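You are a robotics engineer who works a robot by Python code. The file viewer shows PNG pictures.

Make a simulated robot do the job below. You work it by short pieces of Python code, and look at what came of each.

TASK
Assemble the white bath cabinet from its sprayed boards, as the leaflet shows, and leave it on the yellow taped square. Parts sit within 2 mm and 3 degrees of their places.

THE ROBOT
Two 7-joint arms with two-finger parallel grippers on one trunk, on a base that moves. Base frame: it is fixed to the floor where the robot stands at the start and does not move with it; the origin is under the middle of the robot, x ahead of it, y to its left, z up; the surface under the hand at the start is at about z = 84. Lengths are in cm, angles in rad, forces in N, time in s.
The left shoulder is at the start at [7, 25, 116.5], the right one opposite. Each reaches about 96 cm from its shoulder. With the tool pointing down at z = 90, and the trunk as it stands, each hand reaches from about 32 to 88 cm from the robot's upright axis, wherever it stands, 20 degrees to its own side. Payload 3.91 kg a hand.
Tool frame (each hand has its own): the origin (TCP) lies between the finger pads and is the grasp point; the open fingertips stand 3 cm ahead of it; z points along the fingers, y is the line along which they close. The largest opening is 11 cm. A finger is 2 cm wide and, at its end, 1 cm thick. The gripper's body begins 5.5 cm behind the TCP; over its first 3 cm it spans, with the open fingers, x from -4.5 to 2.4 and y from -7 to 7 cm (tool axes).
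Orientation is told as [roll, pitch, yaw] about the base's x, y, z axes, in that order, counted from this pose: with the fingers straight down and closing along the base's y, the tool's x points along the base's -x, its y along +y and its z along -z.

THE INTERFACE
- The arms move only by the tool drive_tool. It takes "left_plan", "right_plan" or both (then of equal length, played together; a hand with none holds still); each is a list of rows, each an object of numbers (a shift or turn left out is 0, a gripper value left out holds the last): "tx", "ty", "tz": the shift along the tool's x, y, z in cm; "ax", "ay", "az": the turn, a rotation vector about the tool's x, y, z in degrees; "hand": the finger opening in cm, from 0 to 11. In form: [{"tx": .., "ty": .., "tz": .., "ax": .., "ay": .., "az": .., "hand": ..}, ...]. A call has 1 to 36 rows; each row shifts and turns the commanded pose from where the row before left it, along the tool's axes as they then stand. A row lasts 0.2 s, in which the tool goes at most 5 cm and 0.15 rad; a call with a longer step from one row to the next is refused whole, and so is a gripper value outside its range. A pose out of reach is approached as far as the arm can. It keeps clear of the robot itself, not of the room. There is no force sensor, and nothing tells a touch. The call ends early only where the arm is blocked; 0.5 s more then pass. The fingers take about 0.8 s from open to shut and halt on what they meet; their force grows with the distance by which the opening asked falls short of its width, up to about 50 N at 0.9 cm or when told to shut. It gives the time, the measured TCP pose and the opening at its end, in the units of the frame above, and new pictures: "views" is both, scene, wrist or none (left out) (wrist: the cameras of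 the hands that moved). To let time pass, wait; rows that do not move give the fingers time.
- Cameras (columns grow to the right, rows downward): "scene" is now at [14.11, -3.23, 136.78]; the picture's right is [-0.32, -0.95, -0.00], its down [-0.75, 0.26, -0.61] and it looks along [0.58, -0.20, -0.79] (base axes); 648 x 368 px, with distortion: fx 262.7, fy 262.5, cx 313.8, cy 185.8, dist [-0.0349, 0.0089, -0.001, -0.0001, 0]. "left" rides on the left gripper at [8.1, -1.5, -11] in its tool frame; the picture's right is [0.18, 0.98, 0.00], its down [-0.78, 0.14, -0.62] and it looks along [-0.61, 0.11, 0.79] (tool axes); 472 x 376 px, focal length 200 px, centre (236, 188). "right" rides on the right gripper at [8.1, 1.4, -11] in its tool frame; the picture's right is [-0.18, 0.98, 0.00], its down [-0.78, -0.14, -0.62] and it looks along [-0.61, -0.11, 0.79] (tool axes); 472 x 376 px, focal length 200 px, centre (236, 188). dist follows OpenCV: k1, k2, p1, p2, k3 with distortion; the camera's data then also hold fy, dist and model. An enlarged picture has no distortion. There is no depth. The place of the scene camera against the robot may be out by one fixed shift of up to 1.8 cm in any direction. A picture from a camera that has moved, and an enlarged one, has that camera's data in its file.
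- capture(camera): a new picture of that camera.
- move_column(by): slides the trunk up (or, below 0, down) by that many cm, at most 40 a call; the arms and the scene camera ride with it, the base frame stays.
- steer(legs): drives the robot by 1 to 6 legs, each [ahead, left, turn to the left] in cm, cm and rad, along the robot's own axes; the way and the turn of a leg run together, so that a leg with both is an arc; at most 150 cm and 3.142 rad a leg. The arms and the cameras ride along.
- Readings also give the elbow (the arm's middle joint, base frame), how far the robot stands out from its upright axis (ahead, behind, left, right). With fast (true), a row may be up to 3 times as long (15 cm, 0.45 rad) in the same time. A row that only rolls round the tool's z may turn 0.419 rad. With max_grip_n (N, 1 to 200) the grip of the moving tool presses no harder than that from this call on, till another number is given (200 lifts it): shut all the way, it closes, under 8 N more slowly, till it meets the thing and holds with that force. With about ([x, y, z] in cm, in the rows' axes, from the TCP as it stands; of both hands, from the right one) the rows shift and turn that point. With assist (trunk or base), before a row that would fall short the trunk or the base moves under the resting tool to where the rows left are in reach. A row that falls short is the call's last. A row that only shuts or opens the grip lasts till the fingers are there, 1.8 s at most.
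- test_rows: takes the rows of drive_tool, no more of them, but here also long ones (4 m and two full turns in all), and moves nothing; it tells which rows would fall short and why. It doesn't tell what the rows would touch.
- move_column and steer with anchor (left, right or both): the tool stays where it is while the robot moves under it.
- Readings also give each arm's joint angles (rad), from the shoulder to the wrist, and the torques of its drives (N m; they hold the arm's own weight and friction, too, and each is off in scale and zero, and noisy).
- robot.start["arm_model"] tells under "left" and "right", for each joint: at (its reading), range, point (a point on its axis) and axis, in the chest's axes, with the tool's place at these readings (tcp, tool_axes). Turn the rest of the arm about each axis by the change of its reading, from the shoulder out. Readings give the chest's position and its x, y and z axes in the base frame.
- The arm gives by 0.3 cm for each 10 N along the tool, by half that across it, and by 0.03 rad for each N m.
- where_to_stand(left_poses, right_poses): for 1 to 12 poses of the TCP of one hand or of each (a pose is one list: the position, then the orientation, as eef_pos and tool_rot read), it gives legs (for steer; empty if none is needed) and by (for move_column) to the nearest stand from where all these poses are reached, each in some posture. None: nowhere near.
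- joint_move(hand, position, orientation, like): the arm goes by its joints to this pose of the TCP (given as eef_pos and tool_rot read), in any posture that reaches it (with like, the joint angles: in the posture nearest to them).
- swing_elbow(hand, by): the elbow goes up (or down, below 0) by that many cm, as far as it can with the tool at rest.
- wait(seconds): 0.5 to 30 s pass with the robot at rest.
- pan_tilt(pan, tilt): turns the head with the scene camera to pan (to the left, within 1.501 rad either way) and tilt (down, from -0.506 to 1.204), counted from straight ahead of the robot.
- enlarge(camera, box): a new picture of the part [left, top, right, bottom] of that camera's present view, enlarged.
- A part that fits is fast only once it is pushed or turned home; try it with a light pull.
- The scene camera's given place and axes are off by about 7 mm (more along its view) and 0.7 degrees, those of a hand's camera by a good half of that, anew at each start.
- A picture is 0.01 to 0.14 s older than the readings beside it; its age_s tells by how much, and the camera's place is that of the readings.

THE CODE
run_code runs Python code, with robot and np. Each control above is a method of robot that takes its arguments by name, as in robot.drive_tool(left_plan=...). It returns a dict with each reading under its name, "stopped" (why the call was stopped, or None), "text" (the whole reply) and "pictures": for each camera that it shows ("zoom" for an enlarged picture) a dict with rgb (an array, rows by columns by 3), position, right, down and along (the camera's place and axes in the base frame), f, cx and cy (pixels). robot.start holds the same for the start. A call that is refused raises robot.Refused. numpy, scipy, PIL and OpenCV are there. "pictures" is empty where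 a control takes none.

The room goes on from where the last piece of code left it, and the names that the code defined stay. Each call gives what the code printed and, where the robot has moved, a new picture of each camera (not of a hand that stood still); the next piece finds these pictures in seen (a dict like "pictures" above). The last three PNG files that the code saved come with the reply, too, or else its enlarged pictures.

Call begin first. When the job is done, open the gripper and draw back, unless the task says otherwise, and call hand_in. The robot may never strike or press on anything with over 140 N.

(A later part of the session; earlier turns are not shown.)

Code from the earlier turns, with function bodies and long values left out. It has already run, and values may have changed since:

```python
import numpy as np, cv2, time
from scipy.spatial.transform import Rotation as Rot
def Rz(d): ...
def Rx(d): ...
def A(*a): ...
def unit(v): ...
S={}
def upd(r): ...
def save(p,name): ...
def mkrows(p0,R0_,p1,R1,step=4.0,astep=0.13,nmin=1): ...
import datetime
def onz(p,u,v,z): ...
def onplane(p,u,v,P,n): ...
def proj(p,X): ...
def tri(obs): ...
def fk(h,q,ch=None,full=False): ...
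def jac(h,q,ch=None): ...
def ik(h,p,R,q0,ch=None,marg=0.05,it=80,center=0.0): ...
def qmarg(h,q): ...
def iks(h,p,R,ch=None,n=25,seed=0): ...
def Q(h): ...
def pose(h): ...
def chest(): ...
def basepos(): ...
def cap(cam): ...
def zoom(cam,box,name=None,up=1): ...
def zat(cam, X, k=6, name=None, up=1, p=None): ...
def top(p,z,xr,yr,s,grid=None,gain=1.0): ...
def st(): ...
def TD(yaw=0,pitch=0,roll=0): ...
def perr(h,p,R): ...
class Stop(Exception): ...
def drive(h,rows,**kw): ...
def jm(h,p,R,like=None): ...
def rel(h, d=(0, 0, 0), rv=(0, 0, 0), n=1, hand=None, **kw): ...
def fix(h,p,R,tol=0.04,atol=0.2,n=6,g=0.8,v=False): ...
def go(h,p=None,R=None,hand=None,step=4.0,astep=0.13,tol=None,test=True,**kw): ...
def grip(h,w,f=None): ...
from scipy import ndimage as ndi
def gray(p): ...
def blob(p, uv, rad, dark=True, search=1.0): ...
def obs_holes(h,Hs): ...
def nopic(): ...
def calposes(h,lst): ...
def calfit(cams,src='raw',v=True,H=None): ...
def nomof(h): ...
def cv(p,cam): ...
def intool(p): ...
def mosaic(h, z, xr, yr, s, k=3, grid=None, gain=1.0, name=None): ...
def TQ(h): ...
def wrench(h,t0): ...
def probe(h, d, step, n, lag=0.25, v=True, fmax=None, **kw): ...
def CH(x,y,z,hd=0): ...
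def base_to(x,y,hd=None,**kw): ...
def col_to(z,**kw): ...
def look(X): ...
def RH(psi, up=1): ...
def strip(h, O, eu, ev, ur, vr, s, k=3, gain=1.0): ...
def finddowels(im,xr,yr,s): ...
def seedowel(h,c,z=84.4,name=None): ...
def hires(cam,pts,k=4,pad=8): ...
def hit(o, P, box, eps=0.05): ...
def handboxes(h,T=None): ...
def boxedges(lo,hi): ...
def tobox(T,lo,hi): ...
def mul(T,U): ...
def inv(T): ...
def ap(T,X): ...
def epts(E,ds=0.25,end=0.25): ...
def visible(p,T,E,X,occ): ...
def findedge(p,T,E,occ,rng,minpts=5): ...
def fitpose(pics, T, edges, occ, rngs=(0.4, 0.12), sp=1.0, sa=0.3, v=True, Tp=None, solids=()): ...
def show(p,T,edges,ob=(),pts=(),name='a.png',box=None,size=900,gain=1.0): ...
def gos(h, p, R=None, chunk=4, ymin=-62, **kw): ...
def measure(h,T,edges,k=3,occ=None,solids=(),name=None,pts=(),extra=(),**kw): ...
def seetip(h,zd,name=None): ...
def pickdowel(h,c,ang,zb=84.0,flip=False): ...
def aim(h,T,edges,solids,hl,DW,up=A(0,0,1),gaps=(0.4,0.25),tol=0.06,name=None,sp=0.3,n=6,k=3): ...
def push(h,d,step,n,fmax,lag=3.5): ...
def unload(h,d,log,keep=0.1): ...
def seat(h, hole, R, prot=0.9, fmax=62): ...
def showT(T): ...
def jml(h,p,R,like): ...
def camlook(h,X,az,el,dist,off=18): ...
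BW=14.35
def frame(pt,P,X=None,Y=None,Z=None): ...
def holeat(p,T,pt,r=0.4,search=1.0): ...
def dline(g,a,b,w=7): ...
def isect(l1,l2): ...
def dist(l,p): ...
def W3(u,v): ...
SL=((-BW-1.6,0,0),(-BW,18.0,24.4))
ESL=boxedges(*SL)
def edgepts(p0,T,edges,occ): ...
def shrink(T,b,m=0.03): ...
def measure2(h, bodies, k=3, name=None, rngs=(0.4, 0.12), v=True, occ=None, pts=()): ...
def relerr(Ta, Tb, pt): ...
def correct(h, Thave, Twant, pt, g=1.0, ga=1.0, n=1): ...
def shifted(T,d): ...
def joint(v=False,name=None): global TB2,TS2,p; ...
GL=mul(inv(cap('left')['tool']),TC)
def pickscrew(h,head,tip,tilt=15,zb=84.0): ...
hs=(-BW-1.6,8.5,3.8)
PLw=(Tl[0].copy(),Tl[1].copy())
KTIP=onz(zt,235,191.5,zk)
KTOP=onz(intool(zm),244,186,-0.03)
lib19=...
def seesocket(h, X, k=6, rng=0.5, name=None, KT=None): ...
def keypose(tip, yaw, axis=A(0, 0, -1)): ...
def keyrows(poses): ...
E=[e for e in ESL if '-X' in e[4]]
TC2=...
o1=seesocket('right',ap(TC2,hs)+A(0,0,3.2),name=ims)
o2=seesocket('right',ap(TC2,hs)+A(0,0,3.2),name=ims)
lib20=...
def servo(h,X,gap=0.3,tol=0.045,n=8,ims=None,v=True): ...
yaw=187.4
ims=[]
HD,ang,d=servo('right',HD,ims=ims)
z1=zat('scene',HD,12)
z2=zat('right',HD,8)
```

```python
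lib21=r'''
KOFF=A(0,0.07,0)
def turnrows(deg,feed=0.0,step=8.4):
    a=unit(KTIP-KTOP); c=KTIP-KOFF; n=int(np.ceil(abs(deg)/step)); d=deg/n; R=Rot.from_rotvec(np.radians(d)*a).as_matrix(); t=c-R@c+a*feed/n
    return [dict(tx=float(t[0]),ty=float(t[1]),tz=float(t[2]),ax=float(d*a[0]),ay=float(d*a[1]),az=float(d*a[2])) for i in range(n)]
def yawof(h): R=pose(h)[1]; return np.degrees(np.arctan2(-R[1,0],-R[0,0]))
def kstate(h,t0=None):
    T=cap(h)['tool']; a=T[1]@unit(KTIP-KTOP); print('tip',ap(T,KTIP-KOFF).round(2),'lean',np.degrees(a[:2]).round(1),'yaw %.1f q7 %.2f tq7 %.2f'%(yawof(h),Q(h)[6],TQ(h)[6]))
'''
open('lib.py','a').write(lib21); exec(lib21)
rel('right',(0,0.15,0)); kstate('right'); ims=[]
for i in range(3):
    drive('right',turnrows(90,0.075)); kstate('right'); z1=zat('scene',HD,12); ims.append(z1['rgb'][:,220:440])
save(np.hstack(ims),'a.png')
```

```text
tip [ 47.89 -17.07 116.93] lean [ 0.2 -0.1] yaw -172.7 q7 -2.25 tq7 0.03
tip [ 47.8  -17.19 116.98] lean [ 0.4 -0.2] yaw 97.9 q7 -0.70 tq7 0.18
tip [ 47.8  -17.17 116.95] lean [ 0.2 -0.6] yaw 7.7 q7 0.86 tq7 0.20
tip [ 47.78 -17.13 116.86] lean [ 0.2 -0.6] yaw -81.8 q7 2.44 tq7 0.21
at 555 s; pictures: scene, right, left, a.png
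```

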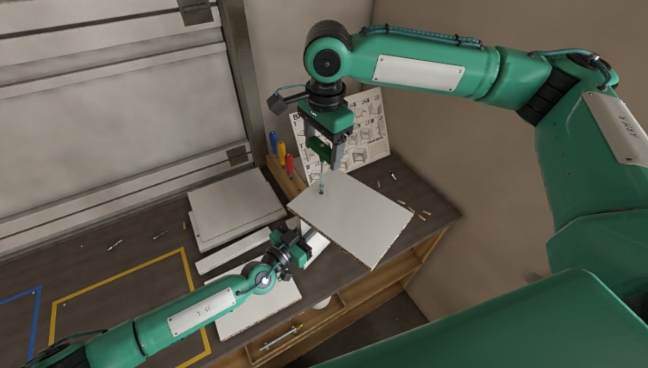

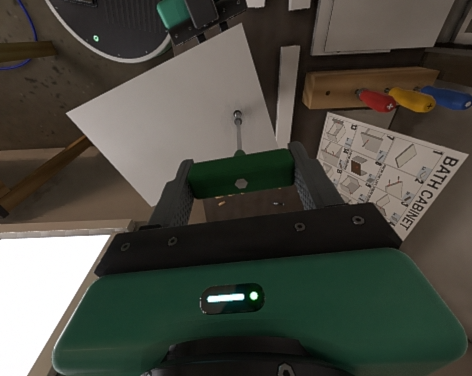

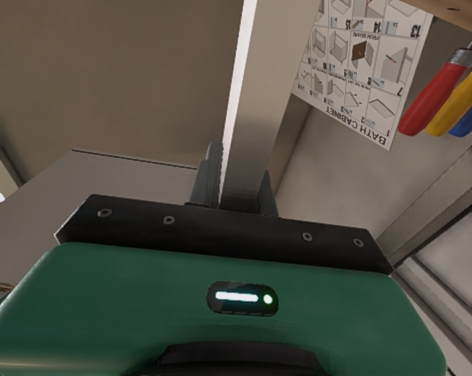

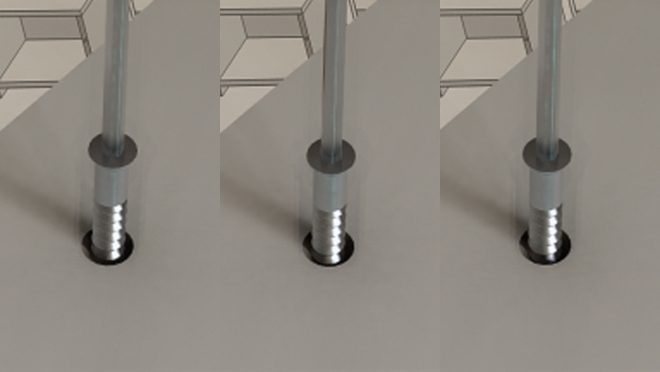

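```python
lib22=r'''
def tipnow(h): return ap(cap(h)['tool'],KTIP)
def keyout(h,up=1.5):
    drive(h,turnrows(-2.5)); rel(h,(0,0,0.8),n=3); rel(h,(0,0,up-0.8))
def reseat(h,HD,q7start=-2.75,v=False):
    # key is above the screw: turn back, line up, seat.  HD = top of the head
    back=np.degrees(Q(h)[6]-q7start)
    if back>40: drive(h,turnrows(-(back-30)))
    go(h,*keypose(HD+A(0,0,1.3),yawof(h)),test=False)
    for tr in range(4):
        Xs,ang,sc,z=seesocket(h,HD,rng=0.35,KT=(KTIP,KTOP)); y=yawof(h); ymax=y+np.degrees(Q(h)[6]-q7start)
        yt=ymax-((ymax-(ang-30))%60)
        if abs(yt-y)>1.5: drive(h,turnrows(y-yt))
        go(h,*keypose(Xs+A(0,0,0.35),yt),test=False,step=1)
        X,a2,d=servo(h,Xs,gap=0.25,tol=0.055,v=v)
        log=probe(h,(0,0,-1),0.2,8,lag=0.3,v=False); dep=HD[2]-tipnow(h)[2]
        if dep>0.17: return X,dep,ang,sc,tr
        print('not seated',round(dep,2),d.round(2),round(ang),sc); rel(h,(0,0,1.5),n=2)
    raise Stop('seat')
def stroke(h,maxdeg=400,chunk=100,tqmax=9,q7end=2.9):
    done=0; tq=[]
    while True:
        d=min(chunk,maxdeg-done,np.degrees(q7end-Q(h)[6]))
        if d<5: break
        drive(h,turnrows(d,0.3*d/360)); done+=d; tq.append(float(TQ(h)[6]))
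        if tq[-1]>tqmax: break
    return done,tq
def strokes(h,HD,n,zstop):
    for i in range(n):
        keyout(h); X,dep,ang,sc,tr=reseat(h,HD); z0=tipnow(h)[2]
        room=(HD[2]-zstop)/0.3*360
        done,tq=stroke(h,maxdeg=room,tqmax=1.5); t=tipnow(h); HD=A(X[0],X[1],0.5*(t[2]+0.32)+0.5*(HD[2]-0.3*done/360))
        print('seat %.2f %s turned %.0f tq %s sank %.2f head %s'%(dep,sc,done,tq,z0-t[2],HD.round(2)))
        if HD[2]-zstop<0.04 or tq[-1]>1.5: break
    return HD
'''
open('lib.py','a').write(lib22); exec(lib22)
t=tipnow('right'); HD=A(t[0],t[1],117.2); t0=time.time()
HD=strokes('right',HD,3,114.6); print(time.time()-t0,S['clock'])
z1=zat('scene',HD,12); z2=zat('right',HD,8); save(np.hstack([z1['rgb'][:,150:500],z2['rgb'][:372,60:410]]),'a.png')
```

```text
seat 0.39 (0.038, 0.031) turned 274 tq [0.23, 0.27, 0.33] sank 0.18 head [ 47.89 -17.2  116.96]
seat 0.36 (0.04, 0.034) turned 300 tq [0.28, 0.27, 0.38] sank 0.25 head [ 47.87 -17.08 116.69]
seat 0.31 (0.035, 0.028) turned 308 tq [0.39, 0.42, 0.43, 0.41] sank 0.33 head [ 47.87 -17.09 116.4 ]
243.47242140769958 631.5
at 632 s; pictures: scene, right, left, a.png
```

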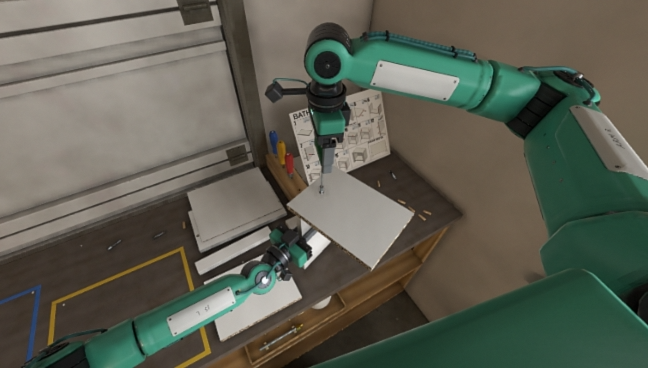

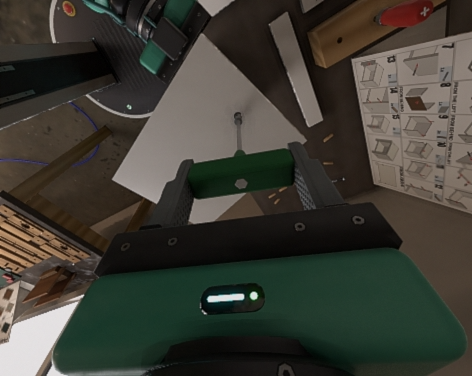

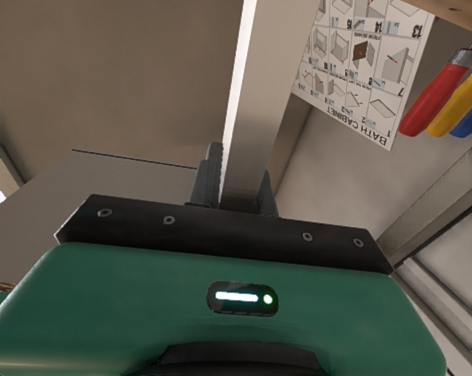

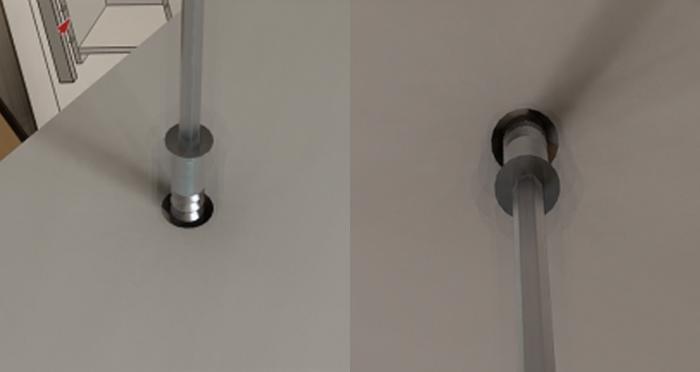

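```python
src=open('lib.py').read().replace("if back>40: drive(h,turnrows(-(back-30)))","if back>40:\n        n=int(np.ceil((back-30)/23.5)); drive(h,[dict(az=float(-(back-30)/n))]*n)")
open('lib.py','w').write(src); exec(src[src.index('def tipnow'):])
t0=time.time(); HD=strokes('right',HD,4,114.6); print(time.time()-t0,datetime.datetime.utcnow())
z1=zat('scene',HD,12); z2=zat('right',HD,8); save(np.hstack([z1['rgb'][:,150:500],z2['rgb'][:372,60:410]]),'a.png')
```

```text
seat 0.33 (0.03, 0.027) turned 300 tq [0.41, 0.47, 0.51] sank 0.26 head [ 47.95 -17.15 116.14]
seat 0.34 (0.03, 0.027) turned 308 tq [0.49, 0.56, 0.56, 0.58] sank 0.22 head [ 47.84 -17.13 115.89]
not seated -0.19 [ 0.11  0.   -0.06] 44 (0.022, 0.025)
not seated -0.36 [-0.03  0.04 -0.11] 35 (0.0, 0.021)
not seated -0.03 [-0.02 -0.15 -0.06] 44 (0.031, 0.025)
not seated -0.21 [ 0.04  0.   -0.11] 45 (0.04, 0.026)
Traceback (most recent call last):
  File "code80", line 3, in <module>
    t0=time.time(); HD=strokes('right',HD,4,114.6); print(time.time()-t0,datetime.datetime.utcnow())
                       ~~~~~~~^^^^^^^^^^^^^^^^^^^^
Stop: seat
at 704 s; pictures: scene, right, left, 1380_zoom.png, 1383_zoom.png, 1386_zoom.png
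```

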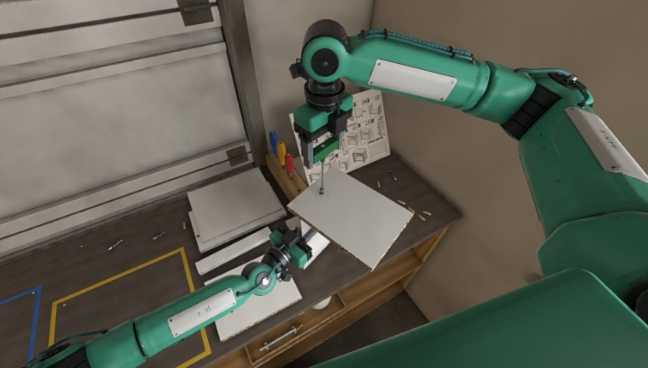

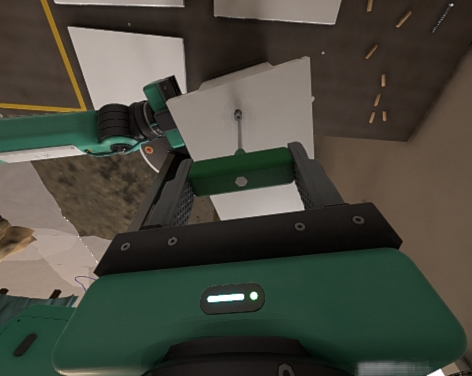

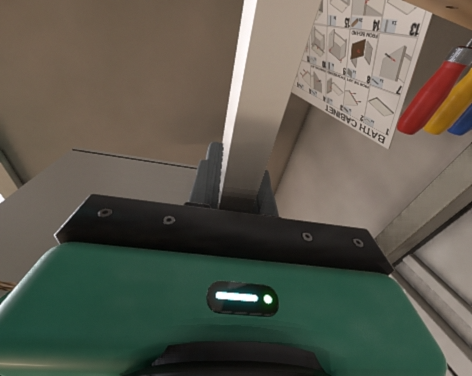

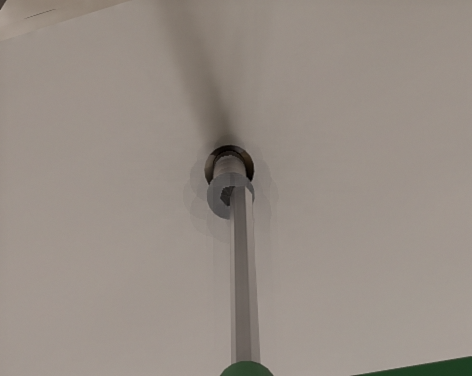

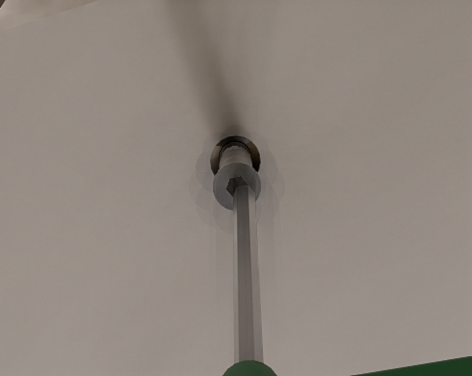

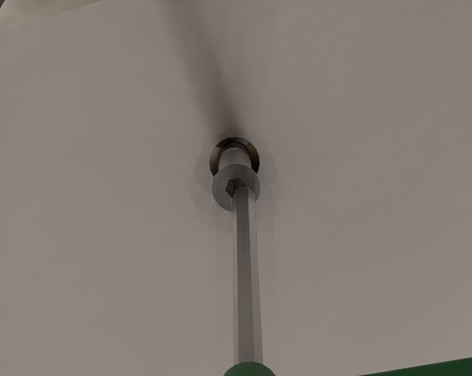

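```python
rel('right',(0,0,1.5)); st()
T_=cap('right')['tool']; zr2=zat('right',ap(T_,KTIP),8); zm2=zat('right',ap(T_,(0,0,0)),8)
print(proj(intool(zr2),KTIP),proj(intool(zm2),KTOP))
z1=zat('scene',HD+A(0,0,1),10)
save(np.hstack([zr2['rgb'][:372,110:360],zm2['rgb'][:372,110:380],z1['rgb'][:,180:480]]),'a.png')
```

```text
left [ 46.46 -13.2  103.97] rpy [-177.   -88.8  106.9] open 1.61 q [ 0.59  0.35 -1.42  1.58 -1.65 -0.32  2.31] elb [ 35.  40. 112.]
right [ 47.92 -17.1  131.33] rpy [   1.1    0.7 -165.1] open 7.55 q [ 1.49  0.71 -1.3   1.94  1.57 -1.8  -2.39] elb [ 26. -46. 142.]
base [ -1.   10.4 -12. ] chestz 144.09 t 705.0
[235.8 188.3] [244. 186.]
at 705 s; pictures: scene, right, a.png
```

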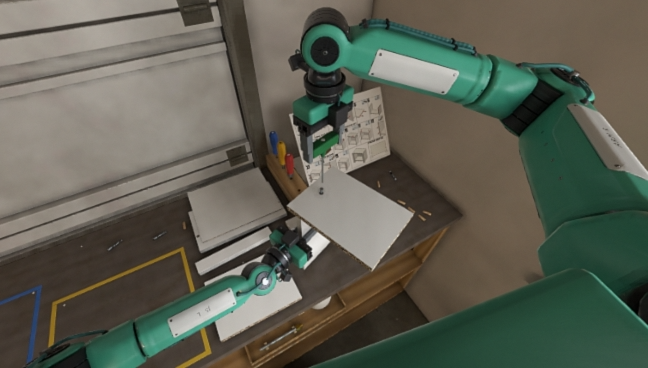

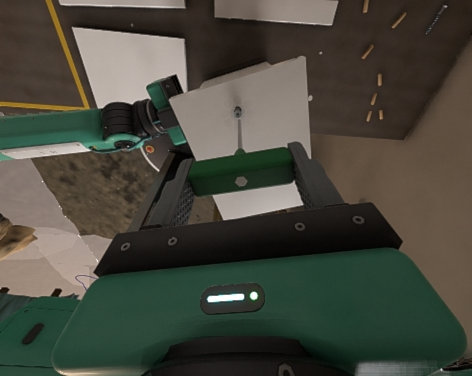

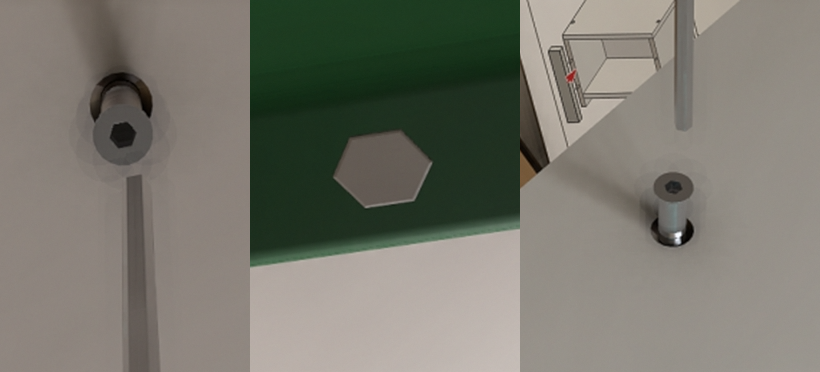

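```python
lib23=r'''
KLEN=12.96
def seekey(h,ims=None,v=True):
    global KTIP,KTOP
    T_=cap(h)['tool']; zm=intool(zat(h,ap(T_,KTOP),7)); f=zm['rgb'].astype(np.float32); r=cv2.GaussianBlur(f[...,0]/(f[...,1]+8),(0,0),1)
    c=proj(zm,KTOP).round().astype(int); hi=np.median(r[c[1]-8:c[1]+8,c[0]-8:c[0]+8]); lo=np.median(r[c[1]-8:c[1]+8,c[0]+75:c[0]+95]); L,n=ndi.label(r>(hi+lo)/2); m=ndi.binary_fill_holes(L==L[c[1],c[0]]); rr,cc=np.nonzero(m)
    top_=onplane(zm,cc.mean(),rr.mean(),KTOP,A(1,0,0)); P=np.array([onz(zm,u,v_,top_[2]) for u,v_ in zip(cc[m[rr,cc-1]*m[rr,cc+1]==0],rr[m[rr,cc-1]*m[rr,cc+1]==0])]); wd=np.ptp(P[:,1])
    KTOP=top_; zt=KTOP[2]+KLEN; z=intool(zat(h,ap(T_,A(KTIP[0],KTIP[1],zt)),7)); g=cv2.GaussianBlur(np.log(z['rgb'].astype(np.float32).mean(2)+15),(0,0),0.7)
    gx=cv2.Sobel(g,cv2.CV_32F,1,0)/8; gy=cv2.Sobel(g,cv2.CV_32F,0,1)/8
    def line(a,b,n=10):
        uv=proj(z,a+(b-a)*np.linspace(0,1,n)[:,None]); t=unit(uv[-1]-uv[0]); co=[uv[:,1],uv[:,0]]
        return np.sqrt(np.minimum(np.abs(ndi.map_coordinates(gx,co,order=1)*t[1]-ndi.map_coordinates(gy,co,order=1)*t[0]),0.05)).mean()
    V=[A(0,.231,0),A(.2,.115,0),A(.2,-.115,0),A(0,-.231,0)]
    def sy(x,y): t=A(x,y,zt); u=unit(KTOP-t); return sum(line(t+w+u*0.3,t+w+u*4.5,24) for w in V)
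    def sx(x,y): t=A(x,y,zt); return sum(line(t+a+(b-a)*.15,t+b-(b-a)*.15,6)*w for a,b,w in zip(V[:-1],V[1:],(1,1.5,1)))
    x,y=KTIP[:2]
    for it in range(2):
        ys=y+np.arange(-.4,.4,.01)*(1 if it==0 else 0.2); s1=[sy(x,a) for a in ys]; y=ys[np.argmax(s1)]
        xs=x+np.arange(-.3,.3,.01)*(1 if it==0 else 0.2); s2=[sx(a,y)*(1-(a-x)**2) for a in xs]; x=xs[np.argmax(s2)]
    KTIP=A(x,y,zt)
    if v: print(' key top',KTOP.round(2),'mark %.3f'%wd,'tip',KTIP.round(2),'%.2f %.2f'%(max(s1),max(s2)))
    if ims is not None:
        im=np.clip(z['rgb']*1.5,0,255).astype(np.uint8)
        for w in V: u=proj(z,KTIP+w); cv2.circle(im,(int(round(u[0])),int(round(u[1]))),1,(255,255,0),-1)
        ims.append(im[90:290,160:320])
'''
open('lib.py','a').write(lib23); exec(lib23)
KTIP0,KTOP0=KTIP.copy(),KTOP.copy(); ims=[]; seekey('right',ims); seekey('right',ims)
o=seesocket('right',HD,KT=(KTIP,KTOP)); print(o[:3])
save(cv2.resize(np.hstack(ims),None,fx=2,fy=2),'a.png')
```

```text
key top [0.03 0.06 0.23] mark 0.898 tip [-0.27 -0.06 13.19] 0.81 0.59
 key top [0.03 0.06 0.23] mark 0.898 tip [-0.28 -0.05 13.19] 0.83 0.61
(array([ 48.10787838, -17.09449577, 116.40140231]), np.float64(45.17460957225245), (0.04, 0.033))
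at 705 s; pictures: a.png
```

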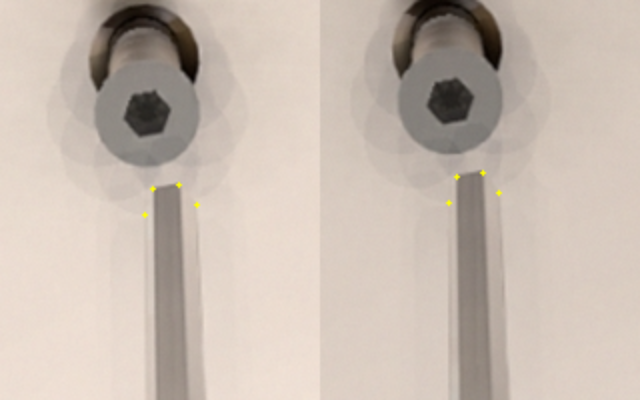

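```python
lib24=r'''
K={}
def reseat(h,HD,q7start=-2.8,v=False):
    back=np.degrees(Q(h)[6]-q7start)
    if back>40:
        n=int(np.ceil((back-30)/23.5)); drive(h,[dict(az=float(-(back-30)/n))]*n)
    for tr in range(4):
        go(h,*keypose(HD+A(0,0,2.2),yawof(h)),test=False); seekey(h)
        Xs,ang,sc,z=seesocket(h,HD,rng=0.35,KT=(KTIP,KTOP)); y=yawof(h); ymax=y+np.degrees(Q(h)[6]-q7start)
        yt=ymax-((ymax-(ang-30))%60)
        if abs(yt-y)>1.5: drive(h,turnrows(y-yt))
        go(h,*keypose(Xs+A(0,0,0.4),yt),test=False,step=1)
        X,a2,d=servo(h,Xs,gap=0.3,tol=0.055,v=v)
        log=probe(h,(0,0,-1),0.2,8,lag=0.3,v=False); dep=HD[2]-tipnow(h)[2]
        if dep>0.17: return X,dep,ang,sc,tr
        print('not seated',round(dep,2),d.round(2),round(ang),sc); rel(h,(0,0,1.5),n=2)
    raise Stop('seat')
def strokes(h,n,zstop,out=True):
    for i in range(n):
        if out or i: keyout(h)
        HD=K['HD']; X,dep,ang,sc,tr=reseat(h,HD); z0=tipnow(h)[2]
        room=(HD[2]-zstop)/0.3*360
        done,tq=stroke(h,maxdeg=room,tqmax=1.5); t=tipnow(h); K['HD']=HD=A(X[0],X[1],0.3*(t[2]+0.33)+0.7*(HD[2]-0.3*done/360))
        print('seat %.2f turned %.0f tq %s sank %.2f head %s'%(dep,done,tq,z0-t[2],HD.round(2)))
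        if HD[2]-zstop<0.05 or tq[-1]>1.5: break
def lookscrew(X,name='a.png'):
    z1=zat('scene',X,12); z2=zat('right',X,8); save(np.hstack([z1['rgb'][60:310,190:450],z2['rgb'][60:310,110:360]]),name)
'''
open('lib.py','a').write(lib24); exec(lib24)
K['HD']=A(47.87,-17.11,115.89); t0=time.time()
try: strokes('right',3,114.6,out=False)
finally: lookscrew(K['HD']); print(time.time()-t0)
```

```text
key top [0.03 0.06 0.23] mark 0.898 tip [-0.24 -0.06 13.19] 0.79 0.58
seat 0.25 turned 307 tq [0.56, 0.6, 0.65, 0.63] sank 0.25 head [ 47.98 -17.12 115.66]
 key top [0.03 0.06 0.23] mark 0.898 tip [-0.25 -0.05 13.19] 0.80 0.59
not seated 0.05 [ 0.04 -0.01  0.04] 44 (0.039, 0.036)
 key top [0.03 0.06 0.23] mark 0.900 tip [-0.24 -0.05 13.19] 0.80 0.64
seat 0.28 turned 305 tq [0.58, 0.7, 0.69, 0.7] sank 0.30 head [ 47.94 -17.14 115.41]
 key top [0.03 0.06 0.23] mark 0.897 tip [-0.25 -0.06 13.19] 0.81 0.49
seat 0.29 turned 306 tq [0.69, 0.73, 0.76, 0.75] sank 0.26 head [ 47.91 -17.08 115.16]
225.18075823783875
at 772 s; pictures: scene, right, left, a.png
```

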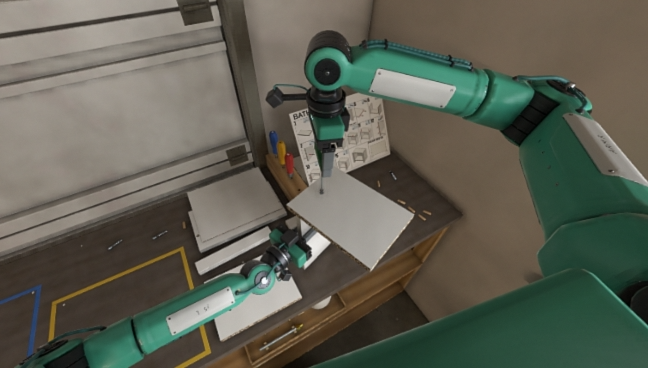

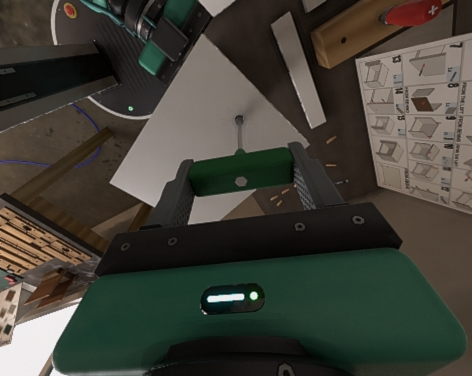

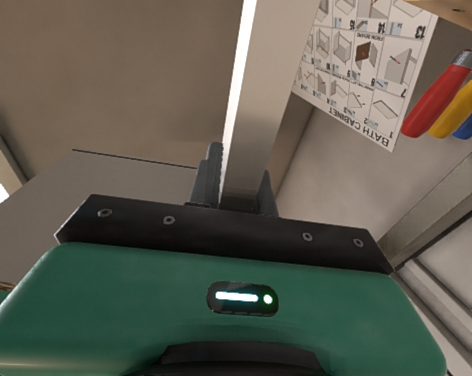

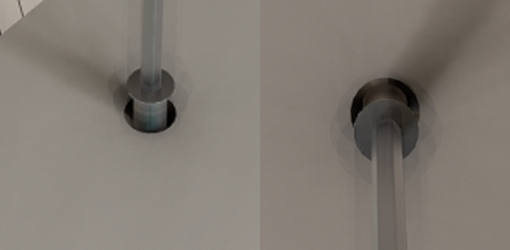

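```python
try:
    strokes('right',2,114.55)
    keyout('right'); X,dep,ang,sc,tr=reseat('right',K['HD']); print(dep)
    done,tq=stroke('right',chunk=25,tqmax=1.25); print(done,tq); kstate('right'); K['HD']=A(X[0],X[1],K['HD'][2]-0.3*done/360); print(K)
finally: lookscrew(K['HD'])
```

```text
key top [0.03 0.06 0.68] mark 0.894 tip [-1.700e-01  1.000e-02  1.364e+01] 0.76 0.65
seat 0.28 turned 307 tq [0.71, 0.77, 0.84, 0.82] sank 0.26 head [ 47.93 -17.24 114.92]
 key top [0.03 0.06 0.68] mark 0.901 tip [-1.900e-01  1.000e-02  1.364e+01] 0.76 0.60
seat 0.35 turned 305 tq [0.89, 0.86, 0.87, 0.88] sank 0.22 head [ 47.9  -17.2  114.67]
 key top [0.03 0.06 0.68] mark 0.899 tip [-0.18  0.   13.64] 0.76 0.56
0.2594892925787633
305.55769061276897 [0.91, 0.95, 0.89, 0.96, 0.89, 0.97, 0.93, 0.96, 0.97, 0.92, 0.96, 0.91, 0.94]
tip [ 47.75 -17.14 114.07] lean [-0.5 -0.5] yaw -109.1 q7 2.90 tq7 0.94
{'HD': array([ 47.94      , -17.11      , 114.41400107])}
at 842 s; pictures: scene, left, a.png
```

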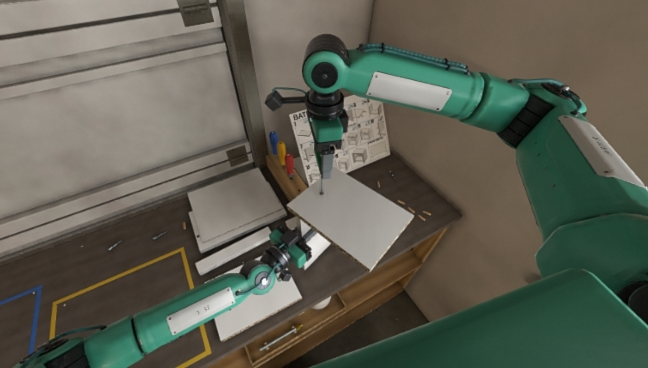

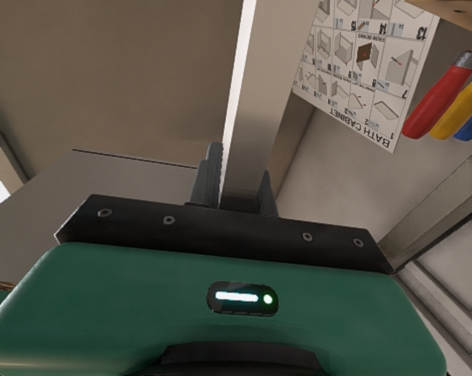

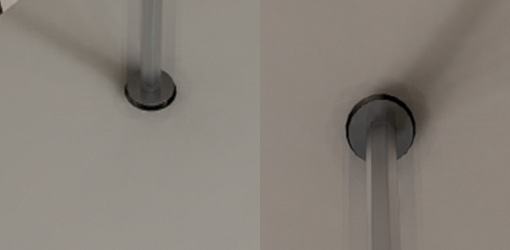

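```python
lib25=r'''
def keyout(h,up=1.5):
    drive(h,turnrows(-3)); drive(h,turnrows(-2)); t=TQ(h)[6]; rel(h,(0,0,0.8),n=4); rel(h,(0,0,up-0.8))
'''
open('lib.py','a').write(lib25); exec(lib25)
try:
    keyout('right'); X,dep,ang,sc,tr=reseat('right',K['HD']); print(dep)
    done,tq=stroke('right',maxdeg=240,chunk=15,tqmax=1.3); print(done,tq); kstate('right'); K['HD']=A(X[0],X[1],K['HD'][2]-0.3*done/360); print(K)
finally: lookscrew(K['HD'])
```

```text
Traceback (most recent call last):
  File "code85", line 7, in <module>
    keyout('right'); X,dep,ang,sc,tr=reseat('right',K['HD']); print(dep)
                                     ~~~~~~^^^^^^^^^^^^^^^^^
IndexError: index 472 is out of bounds for axis 1 with size 472
at 850 s; pictures: scene, right, left, a.png
```

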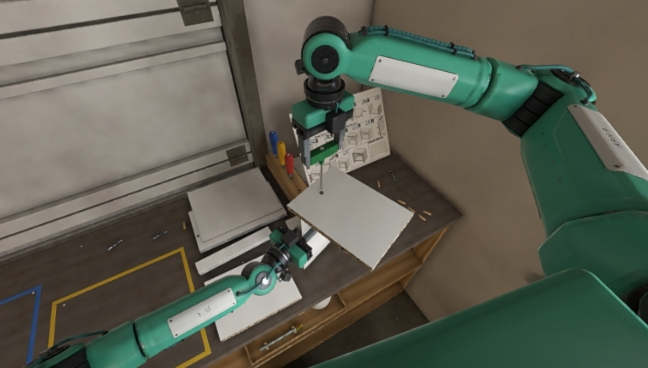

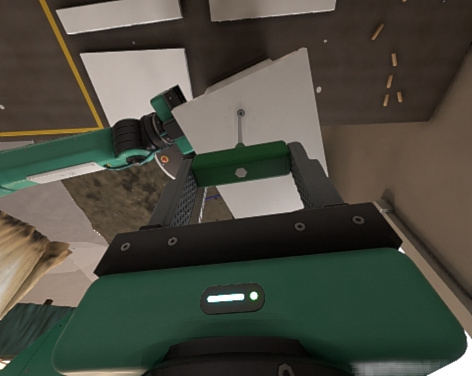

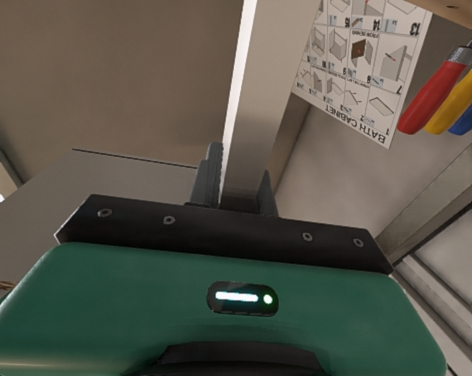

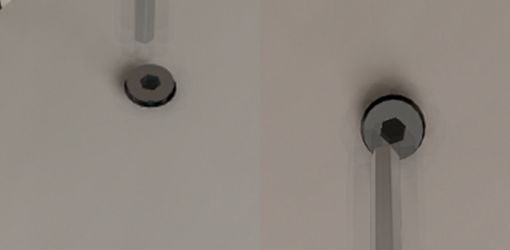

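```python
src=open('lib.py').read().replace("T_=cap(h)['tool']; zm=intool(zat(h,ap(T_,KTOP),7)); f=zm","T_=cap(h)['tool']; z=intool(zoom(h,[215,150,268,205])); f=z['rgb'].astype(np.float32); L,n=ndi.label(ndi.binary_opening(f[...,0]/(f[...,1]+8)>0.8,iterations=3))\n    cs=[(abs((L==i).sum()/z['f']**2*14**2-0.42),ndi.center_of_mass(L==i)) for i in range(1,n+1) if not(L[[0,-1]]==i).any() and not(L[:,[0,-1]]==i).any()]\n    if cs and min(cs)[0]<0.15: c=min(cs)[1]; KTOP=onplane(z,c[1],c[0],KTOP,A(1,0,0))\n    zm=intool(zat(h,ap(T_,KTOP),7)); f=zm")
open('lib.py','w').write(src); exec(src[src.index('KLEN=12.96'):src.index('K={}')])
rel('right',(0,0,1.5)); ims=[]; seekey('right',ims); seekey('right',ims); save(np.hstack(ims),'b.png')
X,dep,ang,sc,tr=reseat('right',K['HD']); print(dep)
t0=TQ('right'); drive('right',[dict(hand=0)],max_grip_n=8); print(S['right_opening'])
log=push('right',(0,0,-1),0.25,10,14,lag=0.6); lookscrew(K['HD'])
```

```text
key top [0.03 0.05 1.36] mark 0.899 tip [-2.000e-01  1.000e-02  1.432e+01] 0.80 0.64
 key top [0.03 0.05 1.36] mark 0.900 tip [-1.900e-01  1.000e-02  1.432e+01] 0.79 0.66
 key top [0.03 0.05 1.35] mark 0.896 tip [-1.600e-01  1.000e-02  1.431e+01] 0.77 0.54
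0.23957042552112284
7.55
push 0.13/6 0.16/12 0.42/11 0.64/12 0.85/13 1.03/16
at 860 s; pictures: scene, right, b.png, a.png
```

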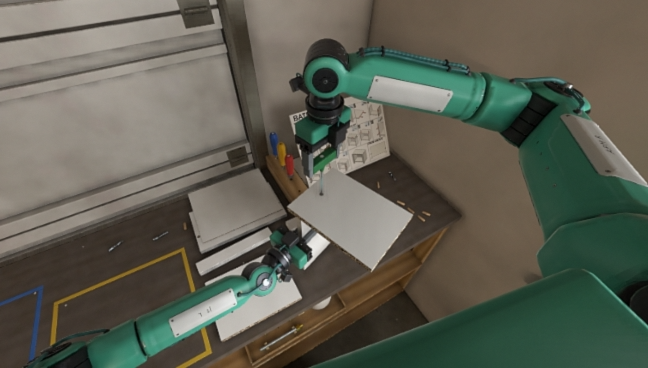

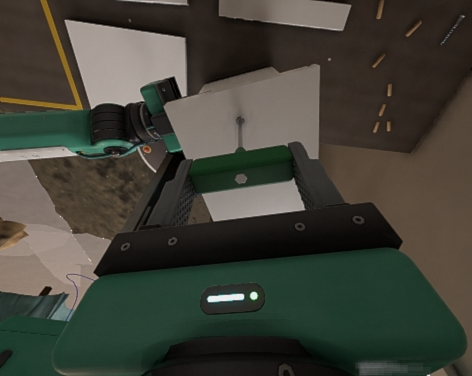

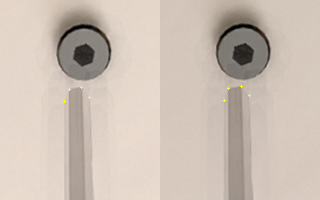

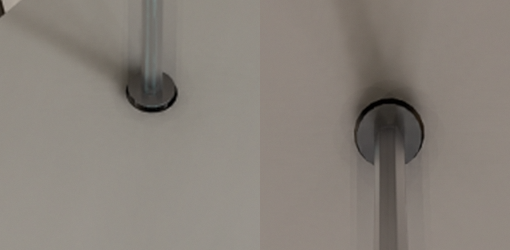

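```python
rel('right',(0,0,-0.7),n=3); rel('right',(0,0,0.4),n=2)
drive('right',[dict(hand=0),dict(),dict()],max_grip_n=200); print(S['right_opening'],wrench('right',t0).round(1))
def seemark(h):
    z=intool(zoom(h,[215,150,268,205])); f=z['rgb'].astype(np.float32); L,n=ndi.label(ndi.binary_opening(f[...,0]/(f[...,1]+8)>0.8,iterations=3))
    cs=[(abs((L==i).sum()/z['f']**2*14**2-0.42),ndi.center_of_mass(L==i)) for i in range(1,n+1) if not(L[[0,-1]]==i).any() and not(L[:,[0,-1]]==i).any()]
    c=min(cs)[1]; return onplane(z,c[1],c[0],KTOP,A(1,0,0))
KTOP=seemark('right'); print(KTOP)
T_=cap('right')['tool']; KTIP=ap(inv(T_),A(X[0],X[1],K['HD'][2]-0.3)); print(KTIP,np.linalg.norm(KTIP-KTOP))
done,tq=stroke('right',maxdeg=240,chunk=15,tqmax=1.3); print(done,tq); kstate('right'); K['HD']=A(X[0],X[1],K['HD'][2]-0.3*done/360); print(K,seemark('right'))
lookscrew(K['HD'])
```

```text
7.55 [-1.1 -2.  -0.2]
[ 0.03240667  0.0459199  -0.24704588]
[-0.27487724  0.10763308 12.61816244] 12.869025486957073
225 [0.99, 0.97, 0.95, 0.99, 0.97, 0.98, 1.0, 0.99, 1.0, 1.01, 1.0, 0.83, 0.97, 0.8, 1.48]
tip [ 47.5  -17.2  113.94] lean [-0.7 -1. ] yaw -24.6 q7 1.43 tq7 1.48
{'HD': array([ 47.89      , -17.2       , 114.22650107])} [ 0.03240667  0.04025285 -0.23572345]
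at 876 s; pictures: scene, right, left, a.png
```

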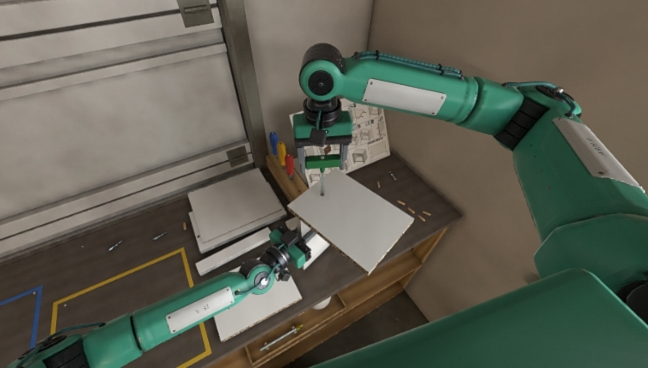

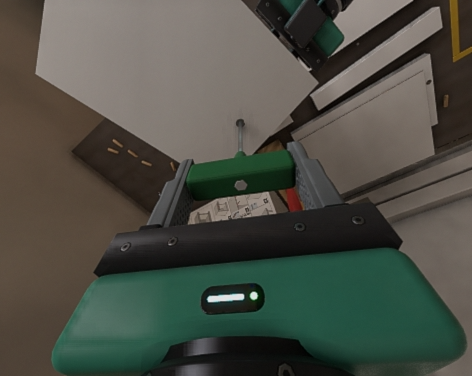

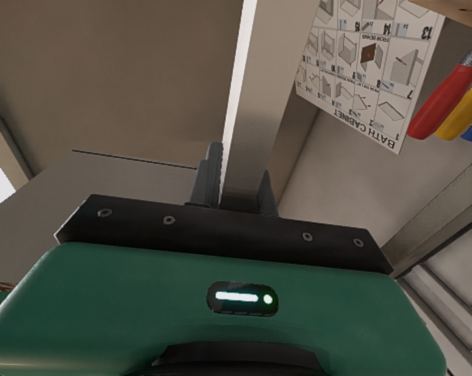

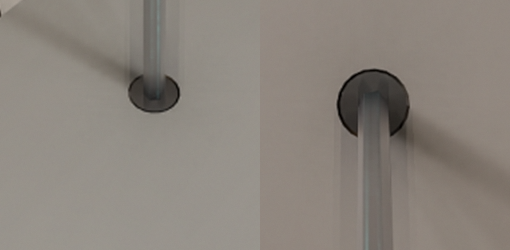

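```python
drive('right',turnrows(2)); print(TQ('right')[6],np.degrees(S['left_tool_rot']),yawof('right'))
rel('right',(0,0,0.35))
for i in range(16):
    drive('right',turnrows(-1.5 if TQ('right')[6]>0.35 else -0.7)); t=TQ('right')[6]; print('%.2f yaw %.1f z %.2f'%(t,yawof('right'),pose('right')[0][2]),end=' | ')
    if t<0.0: break
print(seemark('right')); t0=TQ('right')
for i in range(5):
    rel('right',(0,0,0.25)); print(pose('right')[0].round(2),wrench('right',t0).round(1),TQ('right')[6],seemark('right').round(2))
    if wrench('right',t0)[2]>15: break
lookscrew(K['HD'])
```

```text
1.58 [-172.86136679  -89.2095287    80.50057022] -26.3220320514397
1.25 yaw -25.9 z 126.53 | 0.91 yaw -25.2 z 126.44 | 0.61 yaw -24.3 z 126.44 | 0.34 yaw -23.8 z 126.44 | 0.19 yaw -23.3 z 126.44 | 0.04 yaw -22.9 z 126.46 | 0.05 yaw -21.9 z 126.44 | -0.01 yaw -21.5 z 126.44 | [ 0.03240667  0.0401093  -0.23518172]
[ 47.76 -17.06 126.53] [-1.5  0.9  5.1] -0.02 [ 0.03  0.04 -0.23]
[ 47.75 -17.08 126.79] [-2.2 -1.3  6.8] 0.06 [ 0.03  0.04 -0.23]
[ 47.84 -17.18 126.97] [3.9 0.9 6.4] 0.02 [ 0.03  0.04 -0.23]
[ 47.81 -17.14 127.2 ] [3.9 1.2 6.1] 0.02 [ 0.03  0.04 -0.23]
[ 47.77 -17.1  127.59] [3.7 0.4 5.5] 0.02 [ 0.03  0.04 -0.23]
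at 884 s; pictures: scene, right, left, a.png
```

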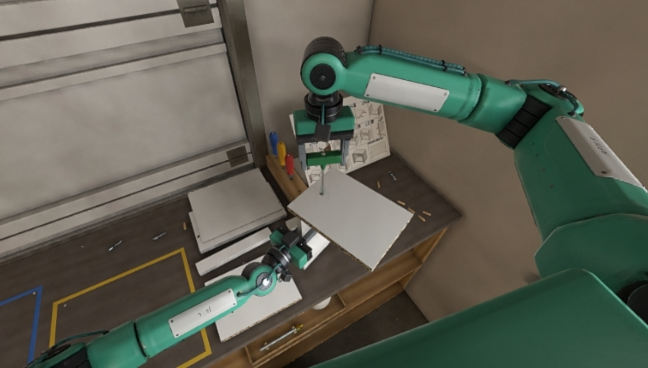

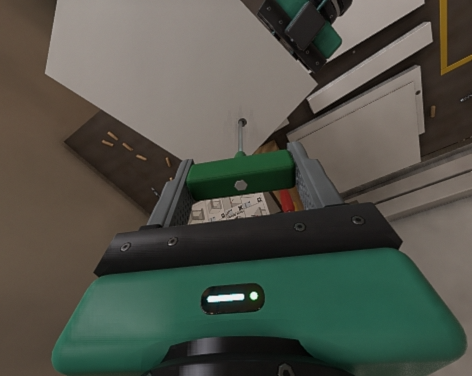

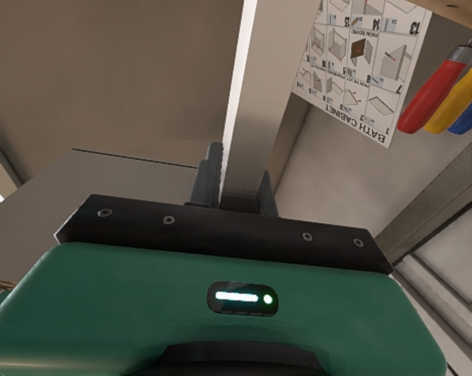

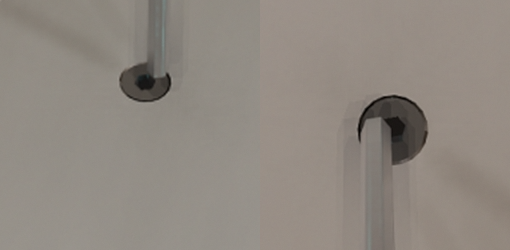

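```python
lib26=r'''
def seemark(h):
    z=intool(zoom(h,[215,150,268,205])); f=z['rgb'].astype(np.float32); L,n=ndi.label(ndi.binary_opening(f[...,0]/(f[...,1]+8)>0.8,iterations=3))
    cs=[(abs((L==i).sum()/z['f']**2*14**2-0.42),ndi.center_of_mass(L==i)) for i in range(1,n+1) if not(L[[0,-1]]==i).any() and not(L[:,[0,-1]]==i).any()]
    c=min(cs)[1]; return onplane(z,c[1],c[0],KTOP,A(1,0,0))
def keyout(h,up=1.5):
    rel(h,(0,0,0.3))
    for i in range(12):
        t=TQ(h)[6]
        if t<0.03: break
        drive(h,turnrows(-max(0.8,t*2.6)))
    t0=TQ(h); rel(h,(0,0,0.5),n=2); F=wrench(h,t0)[2]
    if F>13: print('key sticks',F.round(0),TQ(h)[6]); drive(h,turnrows(-1.5)+turnrows(2.5)+turnrows(-1))
    rel(h,(0,0,up-0.8),n=2)
'''
open('lib.py','a').write(lib26); exec(lib26)
rel('right',(0,0,4),n=2); ims=[]; seekey('right',ims)
gos('right',A(56,-40,133),TD(0))
go('left',PLw[0]+A(0,0,5),PLw[1],step=1.5); go('left',A(46,8,112),RH(-55,-1),step=2.5); go('left',A(46,30,114),RH(-45,-1),step=2.5)
r=upd(robot.swing_elbow(hand='left',by=6)); st()
go('left',A(46,30,114),Rz(-45)@Rx(-90)@RH(0,1),astep=0.1); go('left',A(46,30,114),RH(-45,1),astep=0.1); st()
TCw=frame((-BW-1.6,8.5,3.8),(50,34,84),X=A(0,0,1),Y=Rz(-45)@A(1,0,0)); Tl=mul(TCw,inv(GL)); print(Tl[0])
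look(A(52,30,95)); nopic()
```

```text
key top [ 0.03  0.04 -0.24] mark 0.907 tip [-0.31  0.04 12.72] 0.58 0.45
left [ 45.91  29.73 113.9 ] rpy [ 36.8 -89.8 -82. ] open 1.61 q [ 1.42  1.32 -2.55  2.22 -1.58 -1.01  2.53] elb [ 30.  69. 141.]
right [ 56.35 -39.98 133.13] rpy [0.2 0.5 0.1] open 7.55 q [ 1.56  0.87 -1.34  1.43  1.53 -1.79  0.34] elb [ 21. -50. 144.]
base [ -1.   10.4 -12. ] chestz 144.35 t 897.4
left [ 46.05  30.07 113.77] rpy [-146.3   89.8  -11.1] open 1.61 q [ 0.94  1.39 -2.01  2.2  -1.64 -0.9  -0.6 ] elb [ 26.  70. 139.]
right [ 56.32 -39.95 133.16] rpy [0.1 0.2 0.1] open 7.55 q [ 1.55  0.88 -1.34  1.44  1.53 -1.78  0.34] elb [ 21. -50. 145.]
base [ -1.   10.4 -12. ] chestz 144.9 t 904.7
[47.12294368 36.89917018 94.39972322]
at 906 s; pictures: scene, right, left, n.png
```

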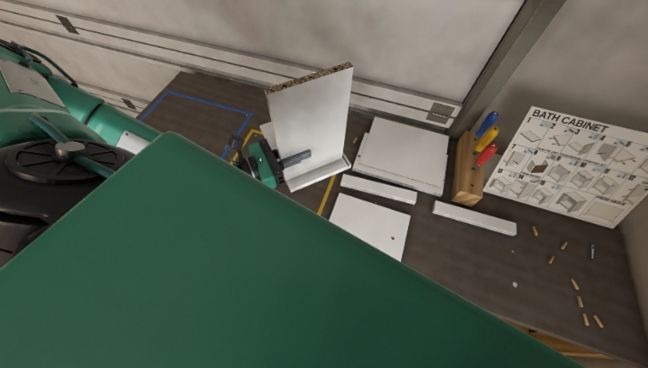

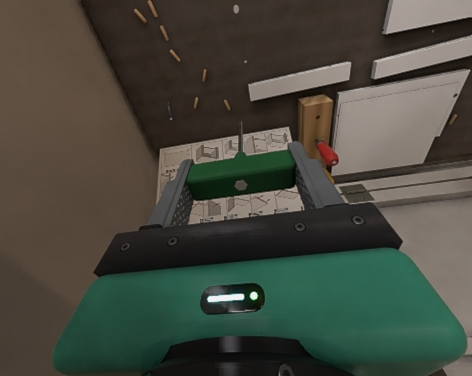

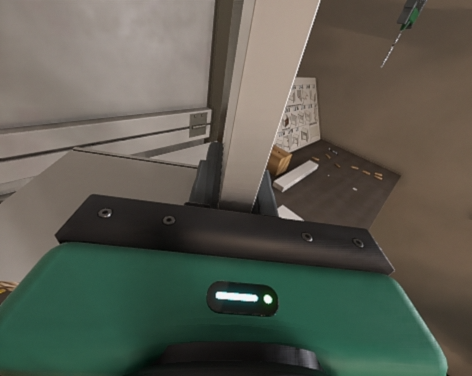

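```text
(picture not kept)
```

```python
col_to(135)
go('left',Tl[0]+A(0,0,4),Tl[1],step=2.5); go('left',Tl[0]+A(0,0,1.0),Tl[1],step=1.5,tol=0.1)
log=push('left',(0,0,-1),0.2,12,14,lag=0.35); unload('left',(0,0,-1),log,0.0); grip('left',3); st()
KHOLE=A(69.42,-20.75,90.9)
gos('right',*keypose(KHOLE+A(-6,0,14),0)); go('right',*keypose(KHOLE+A(0,0,6),0)); go('right',*keypose(KHOLE+A(0,0,1.5),0),tol=0.08)
z=zat('right',KHOLE,5); show(z,None,None,pts=[KHOLE,ap(z['tool'],KTIP)],name='a.png',box=[130,90,340,300],size=420,gain=1.3)
```

```text
push 0.17/-3 0.45/-1 0.60/-1 0.85/-0 0.84/2 1.04/7 1.05/11
left [47.06 37.1  94.38] rpy [ -9.4  89.6 125.3] open 2.99 q [ 0.86  1.3  -2.09  1.86 -1.84 -1.08 -0.34] elb [ 28.  69. 127.]
right [ 56.3  -39.94 123.21] rpy [0.1 0.3 0.1] open 7.55 q [ 1.54  0.87 -1.34  1.43  1.52 -1.78  0.34] elb [ 21. -50. 134.]
base [ -1.   10.4 -12. ] chestz 135.1 t 918.7
at 927 s; pictures: scene, right, left, a.png
```

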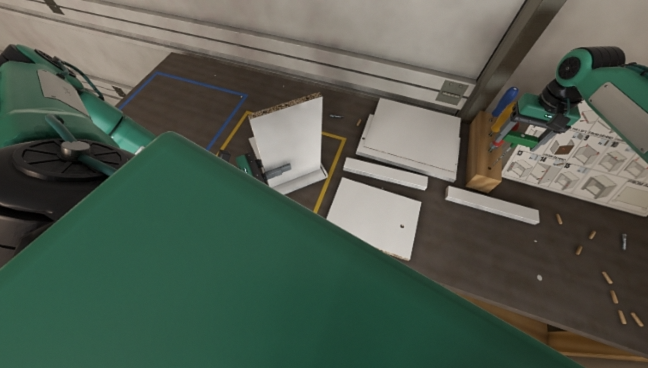

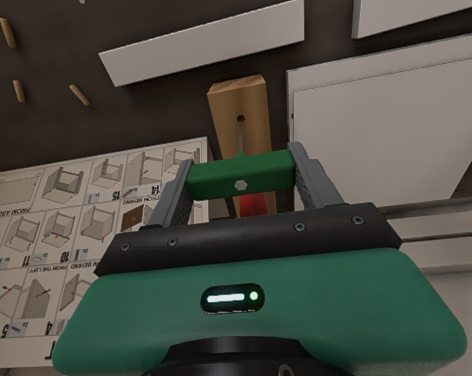

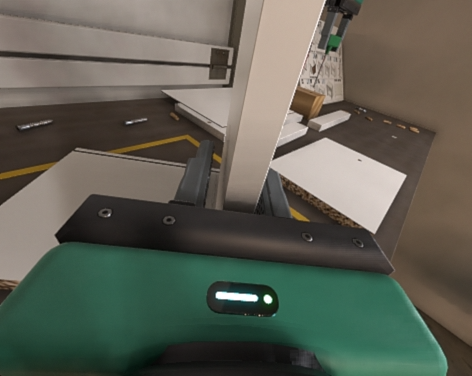

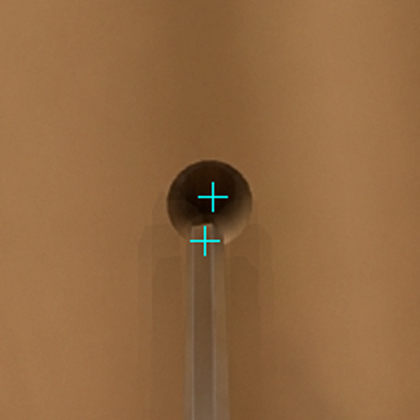

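```python
lib27=r'''
KHOLE=A(69.40,-20.75,90.9)
def keyback(h='right'):
    t0=TQ(h); rel(h,(0,0,-2.5),n=3); F=wrench(h,t0); print(F.round(1))
    if F[2]<-9: raise Stop('rack')
    rel(h,(0,0,85.3-tipnow(h)[2]),n=5); log=push(h,(0,0,-1),0.2,8,9,lag=0.3); print('tip',tipnow(h).round(2)); unload(h,(0,0,-1),log,0)
    grip(h,9.6); rel(h,(0,0,9),n=4)
'''
open('lib.py','a').write(lib27); exec(lib27)
keyback(); z=zat('right',A(69.3,-20.6,97.4),3,'a.png'); print(onz(z,236,188,97.46))
gos('right',A(56,-42,112),TD(0),hand=3); st()
```

```text
[-1.4 -0.   1.9]
push 0.28/-0 0.33/-0 0.56/-0 0.80/-0 0.74/1 0.74/6
tip [ 69.38 -20.94  84.51]
[ 69.27533905 -20.59662035  97.46      ]
left [47.18 36.92 94.36] rpy [ -7.6  89.5 127.3] open 2.99 q [ 0.9   1.31 -2.13  1.87 -1.83 -1.08 -0.34] elb [ 28.  69. 126.]
right [ 55.85 -41.91 111.92] rpy [0.2 0.4 0.1] open 3.04 q [ 1.41  0.91 -1.41  1.42  1.48 -1.59  0.29] elb [ 20. -51. 131.]
base [ -1.   10.4 -12. ] chestz 134.77 t 938.0
at 938 s; pictures: scene, right, left, a.png
```

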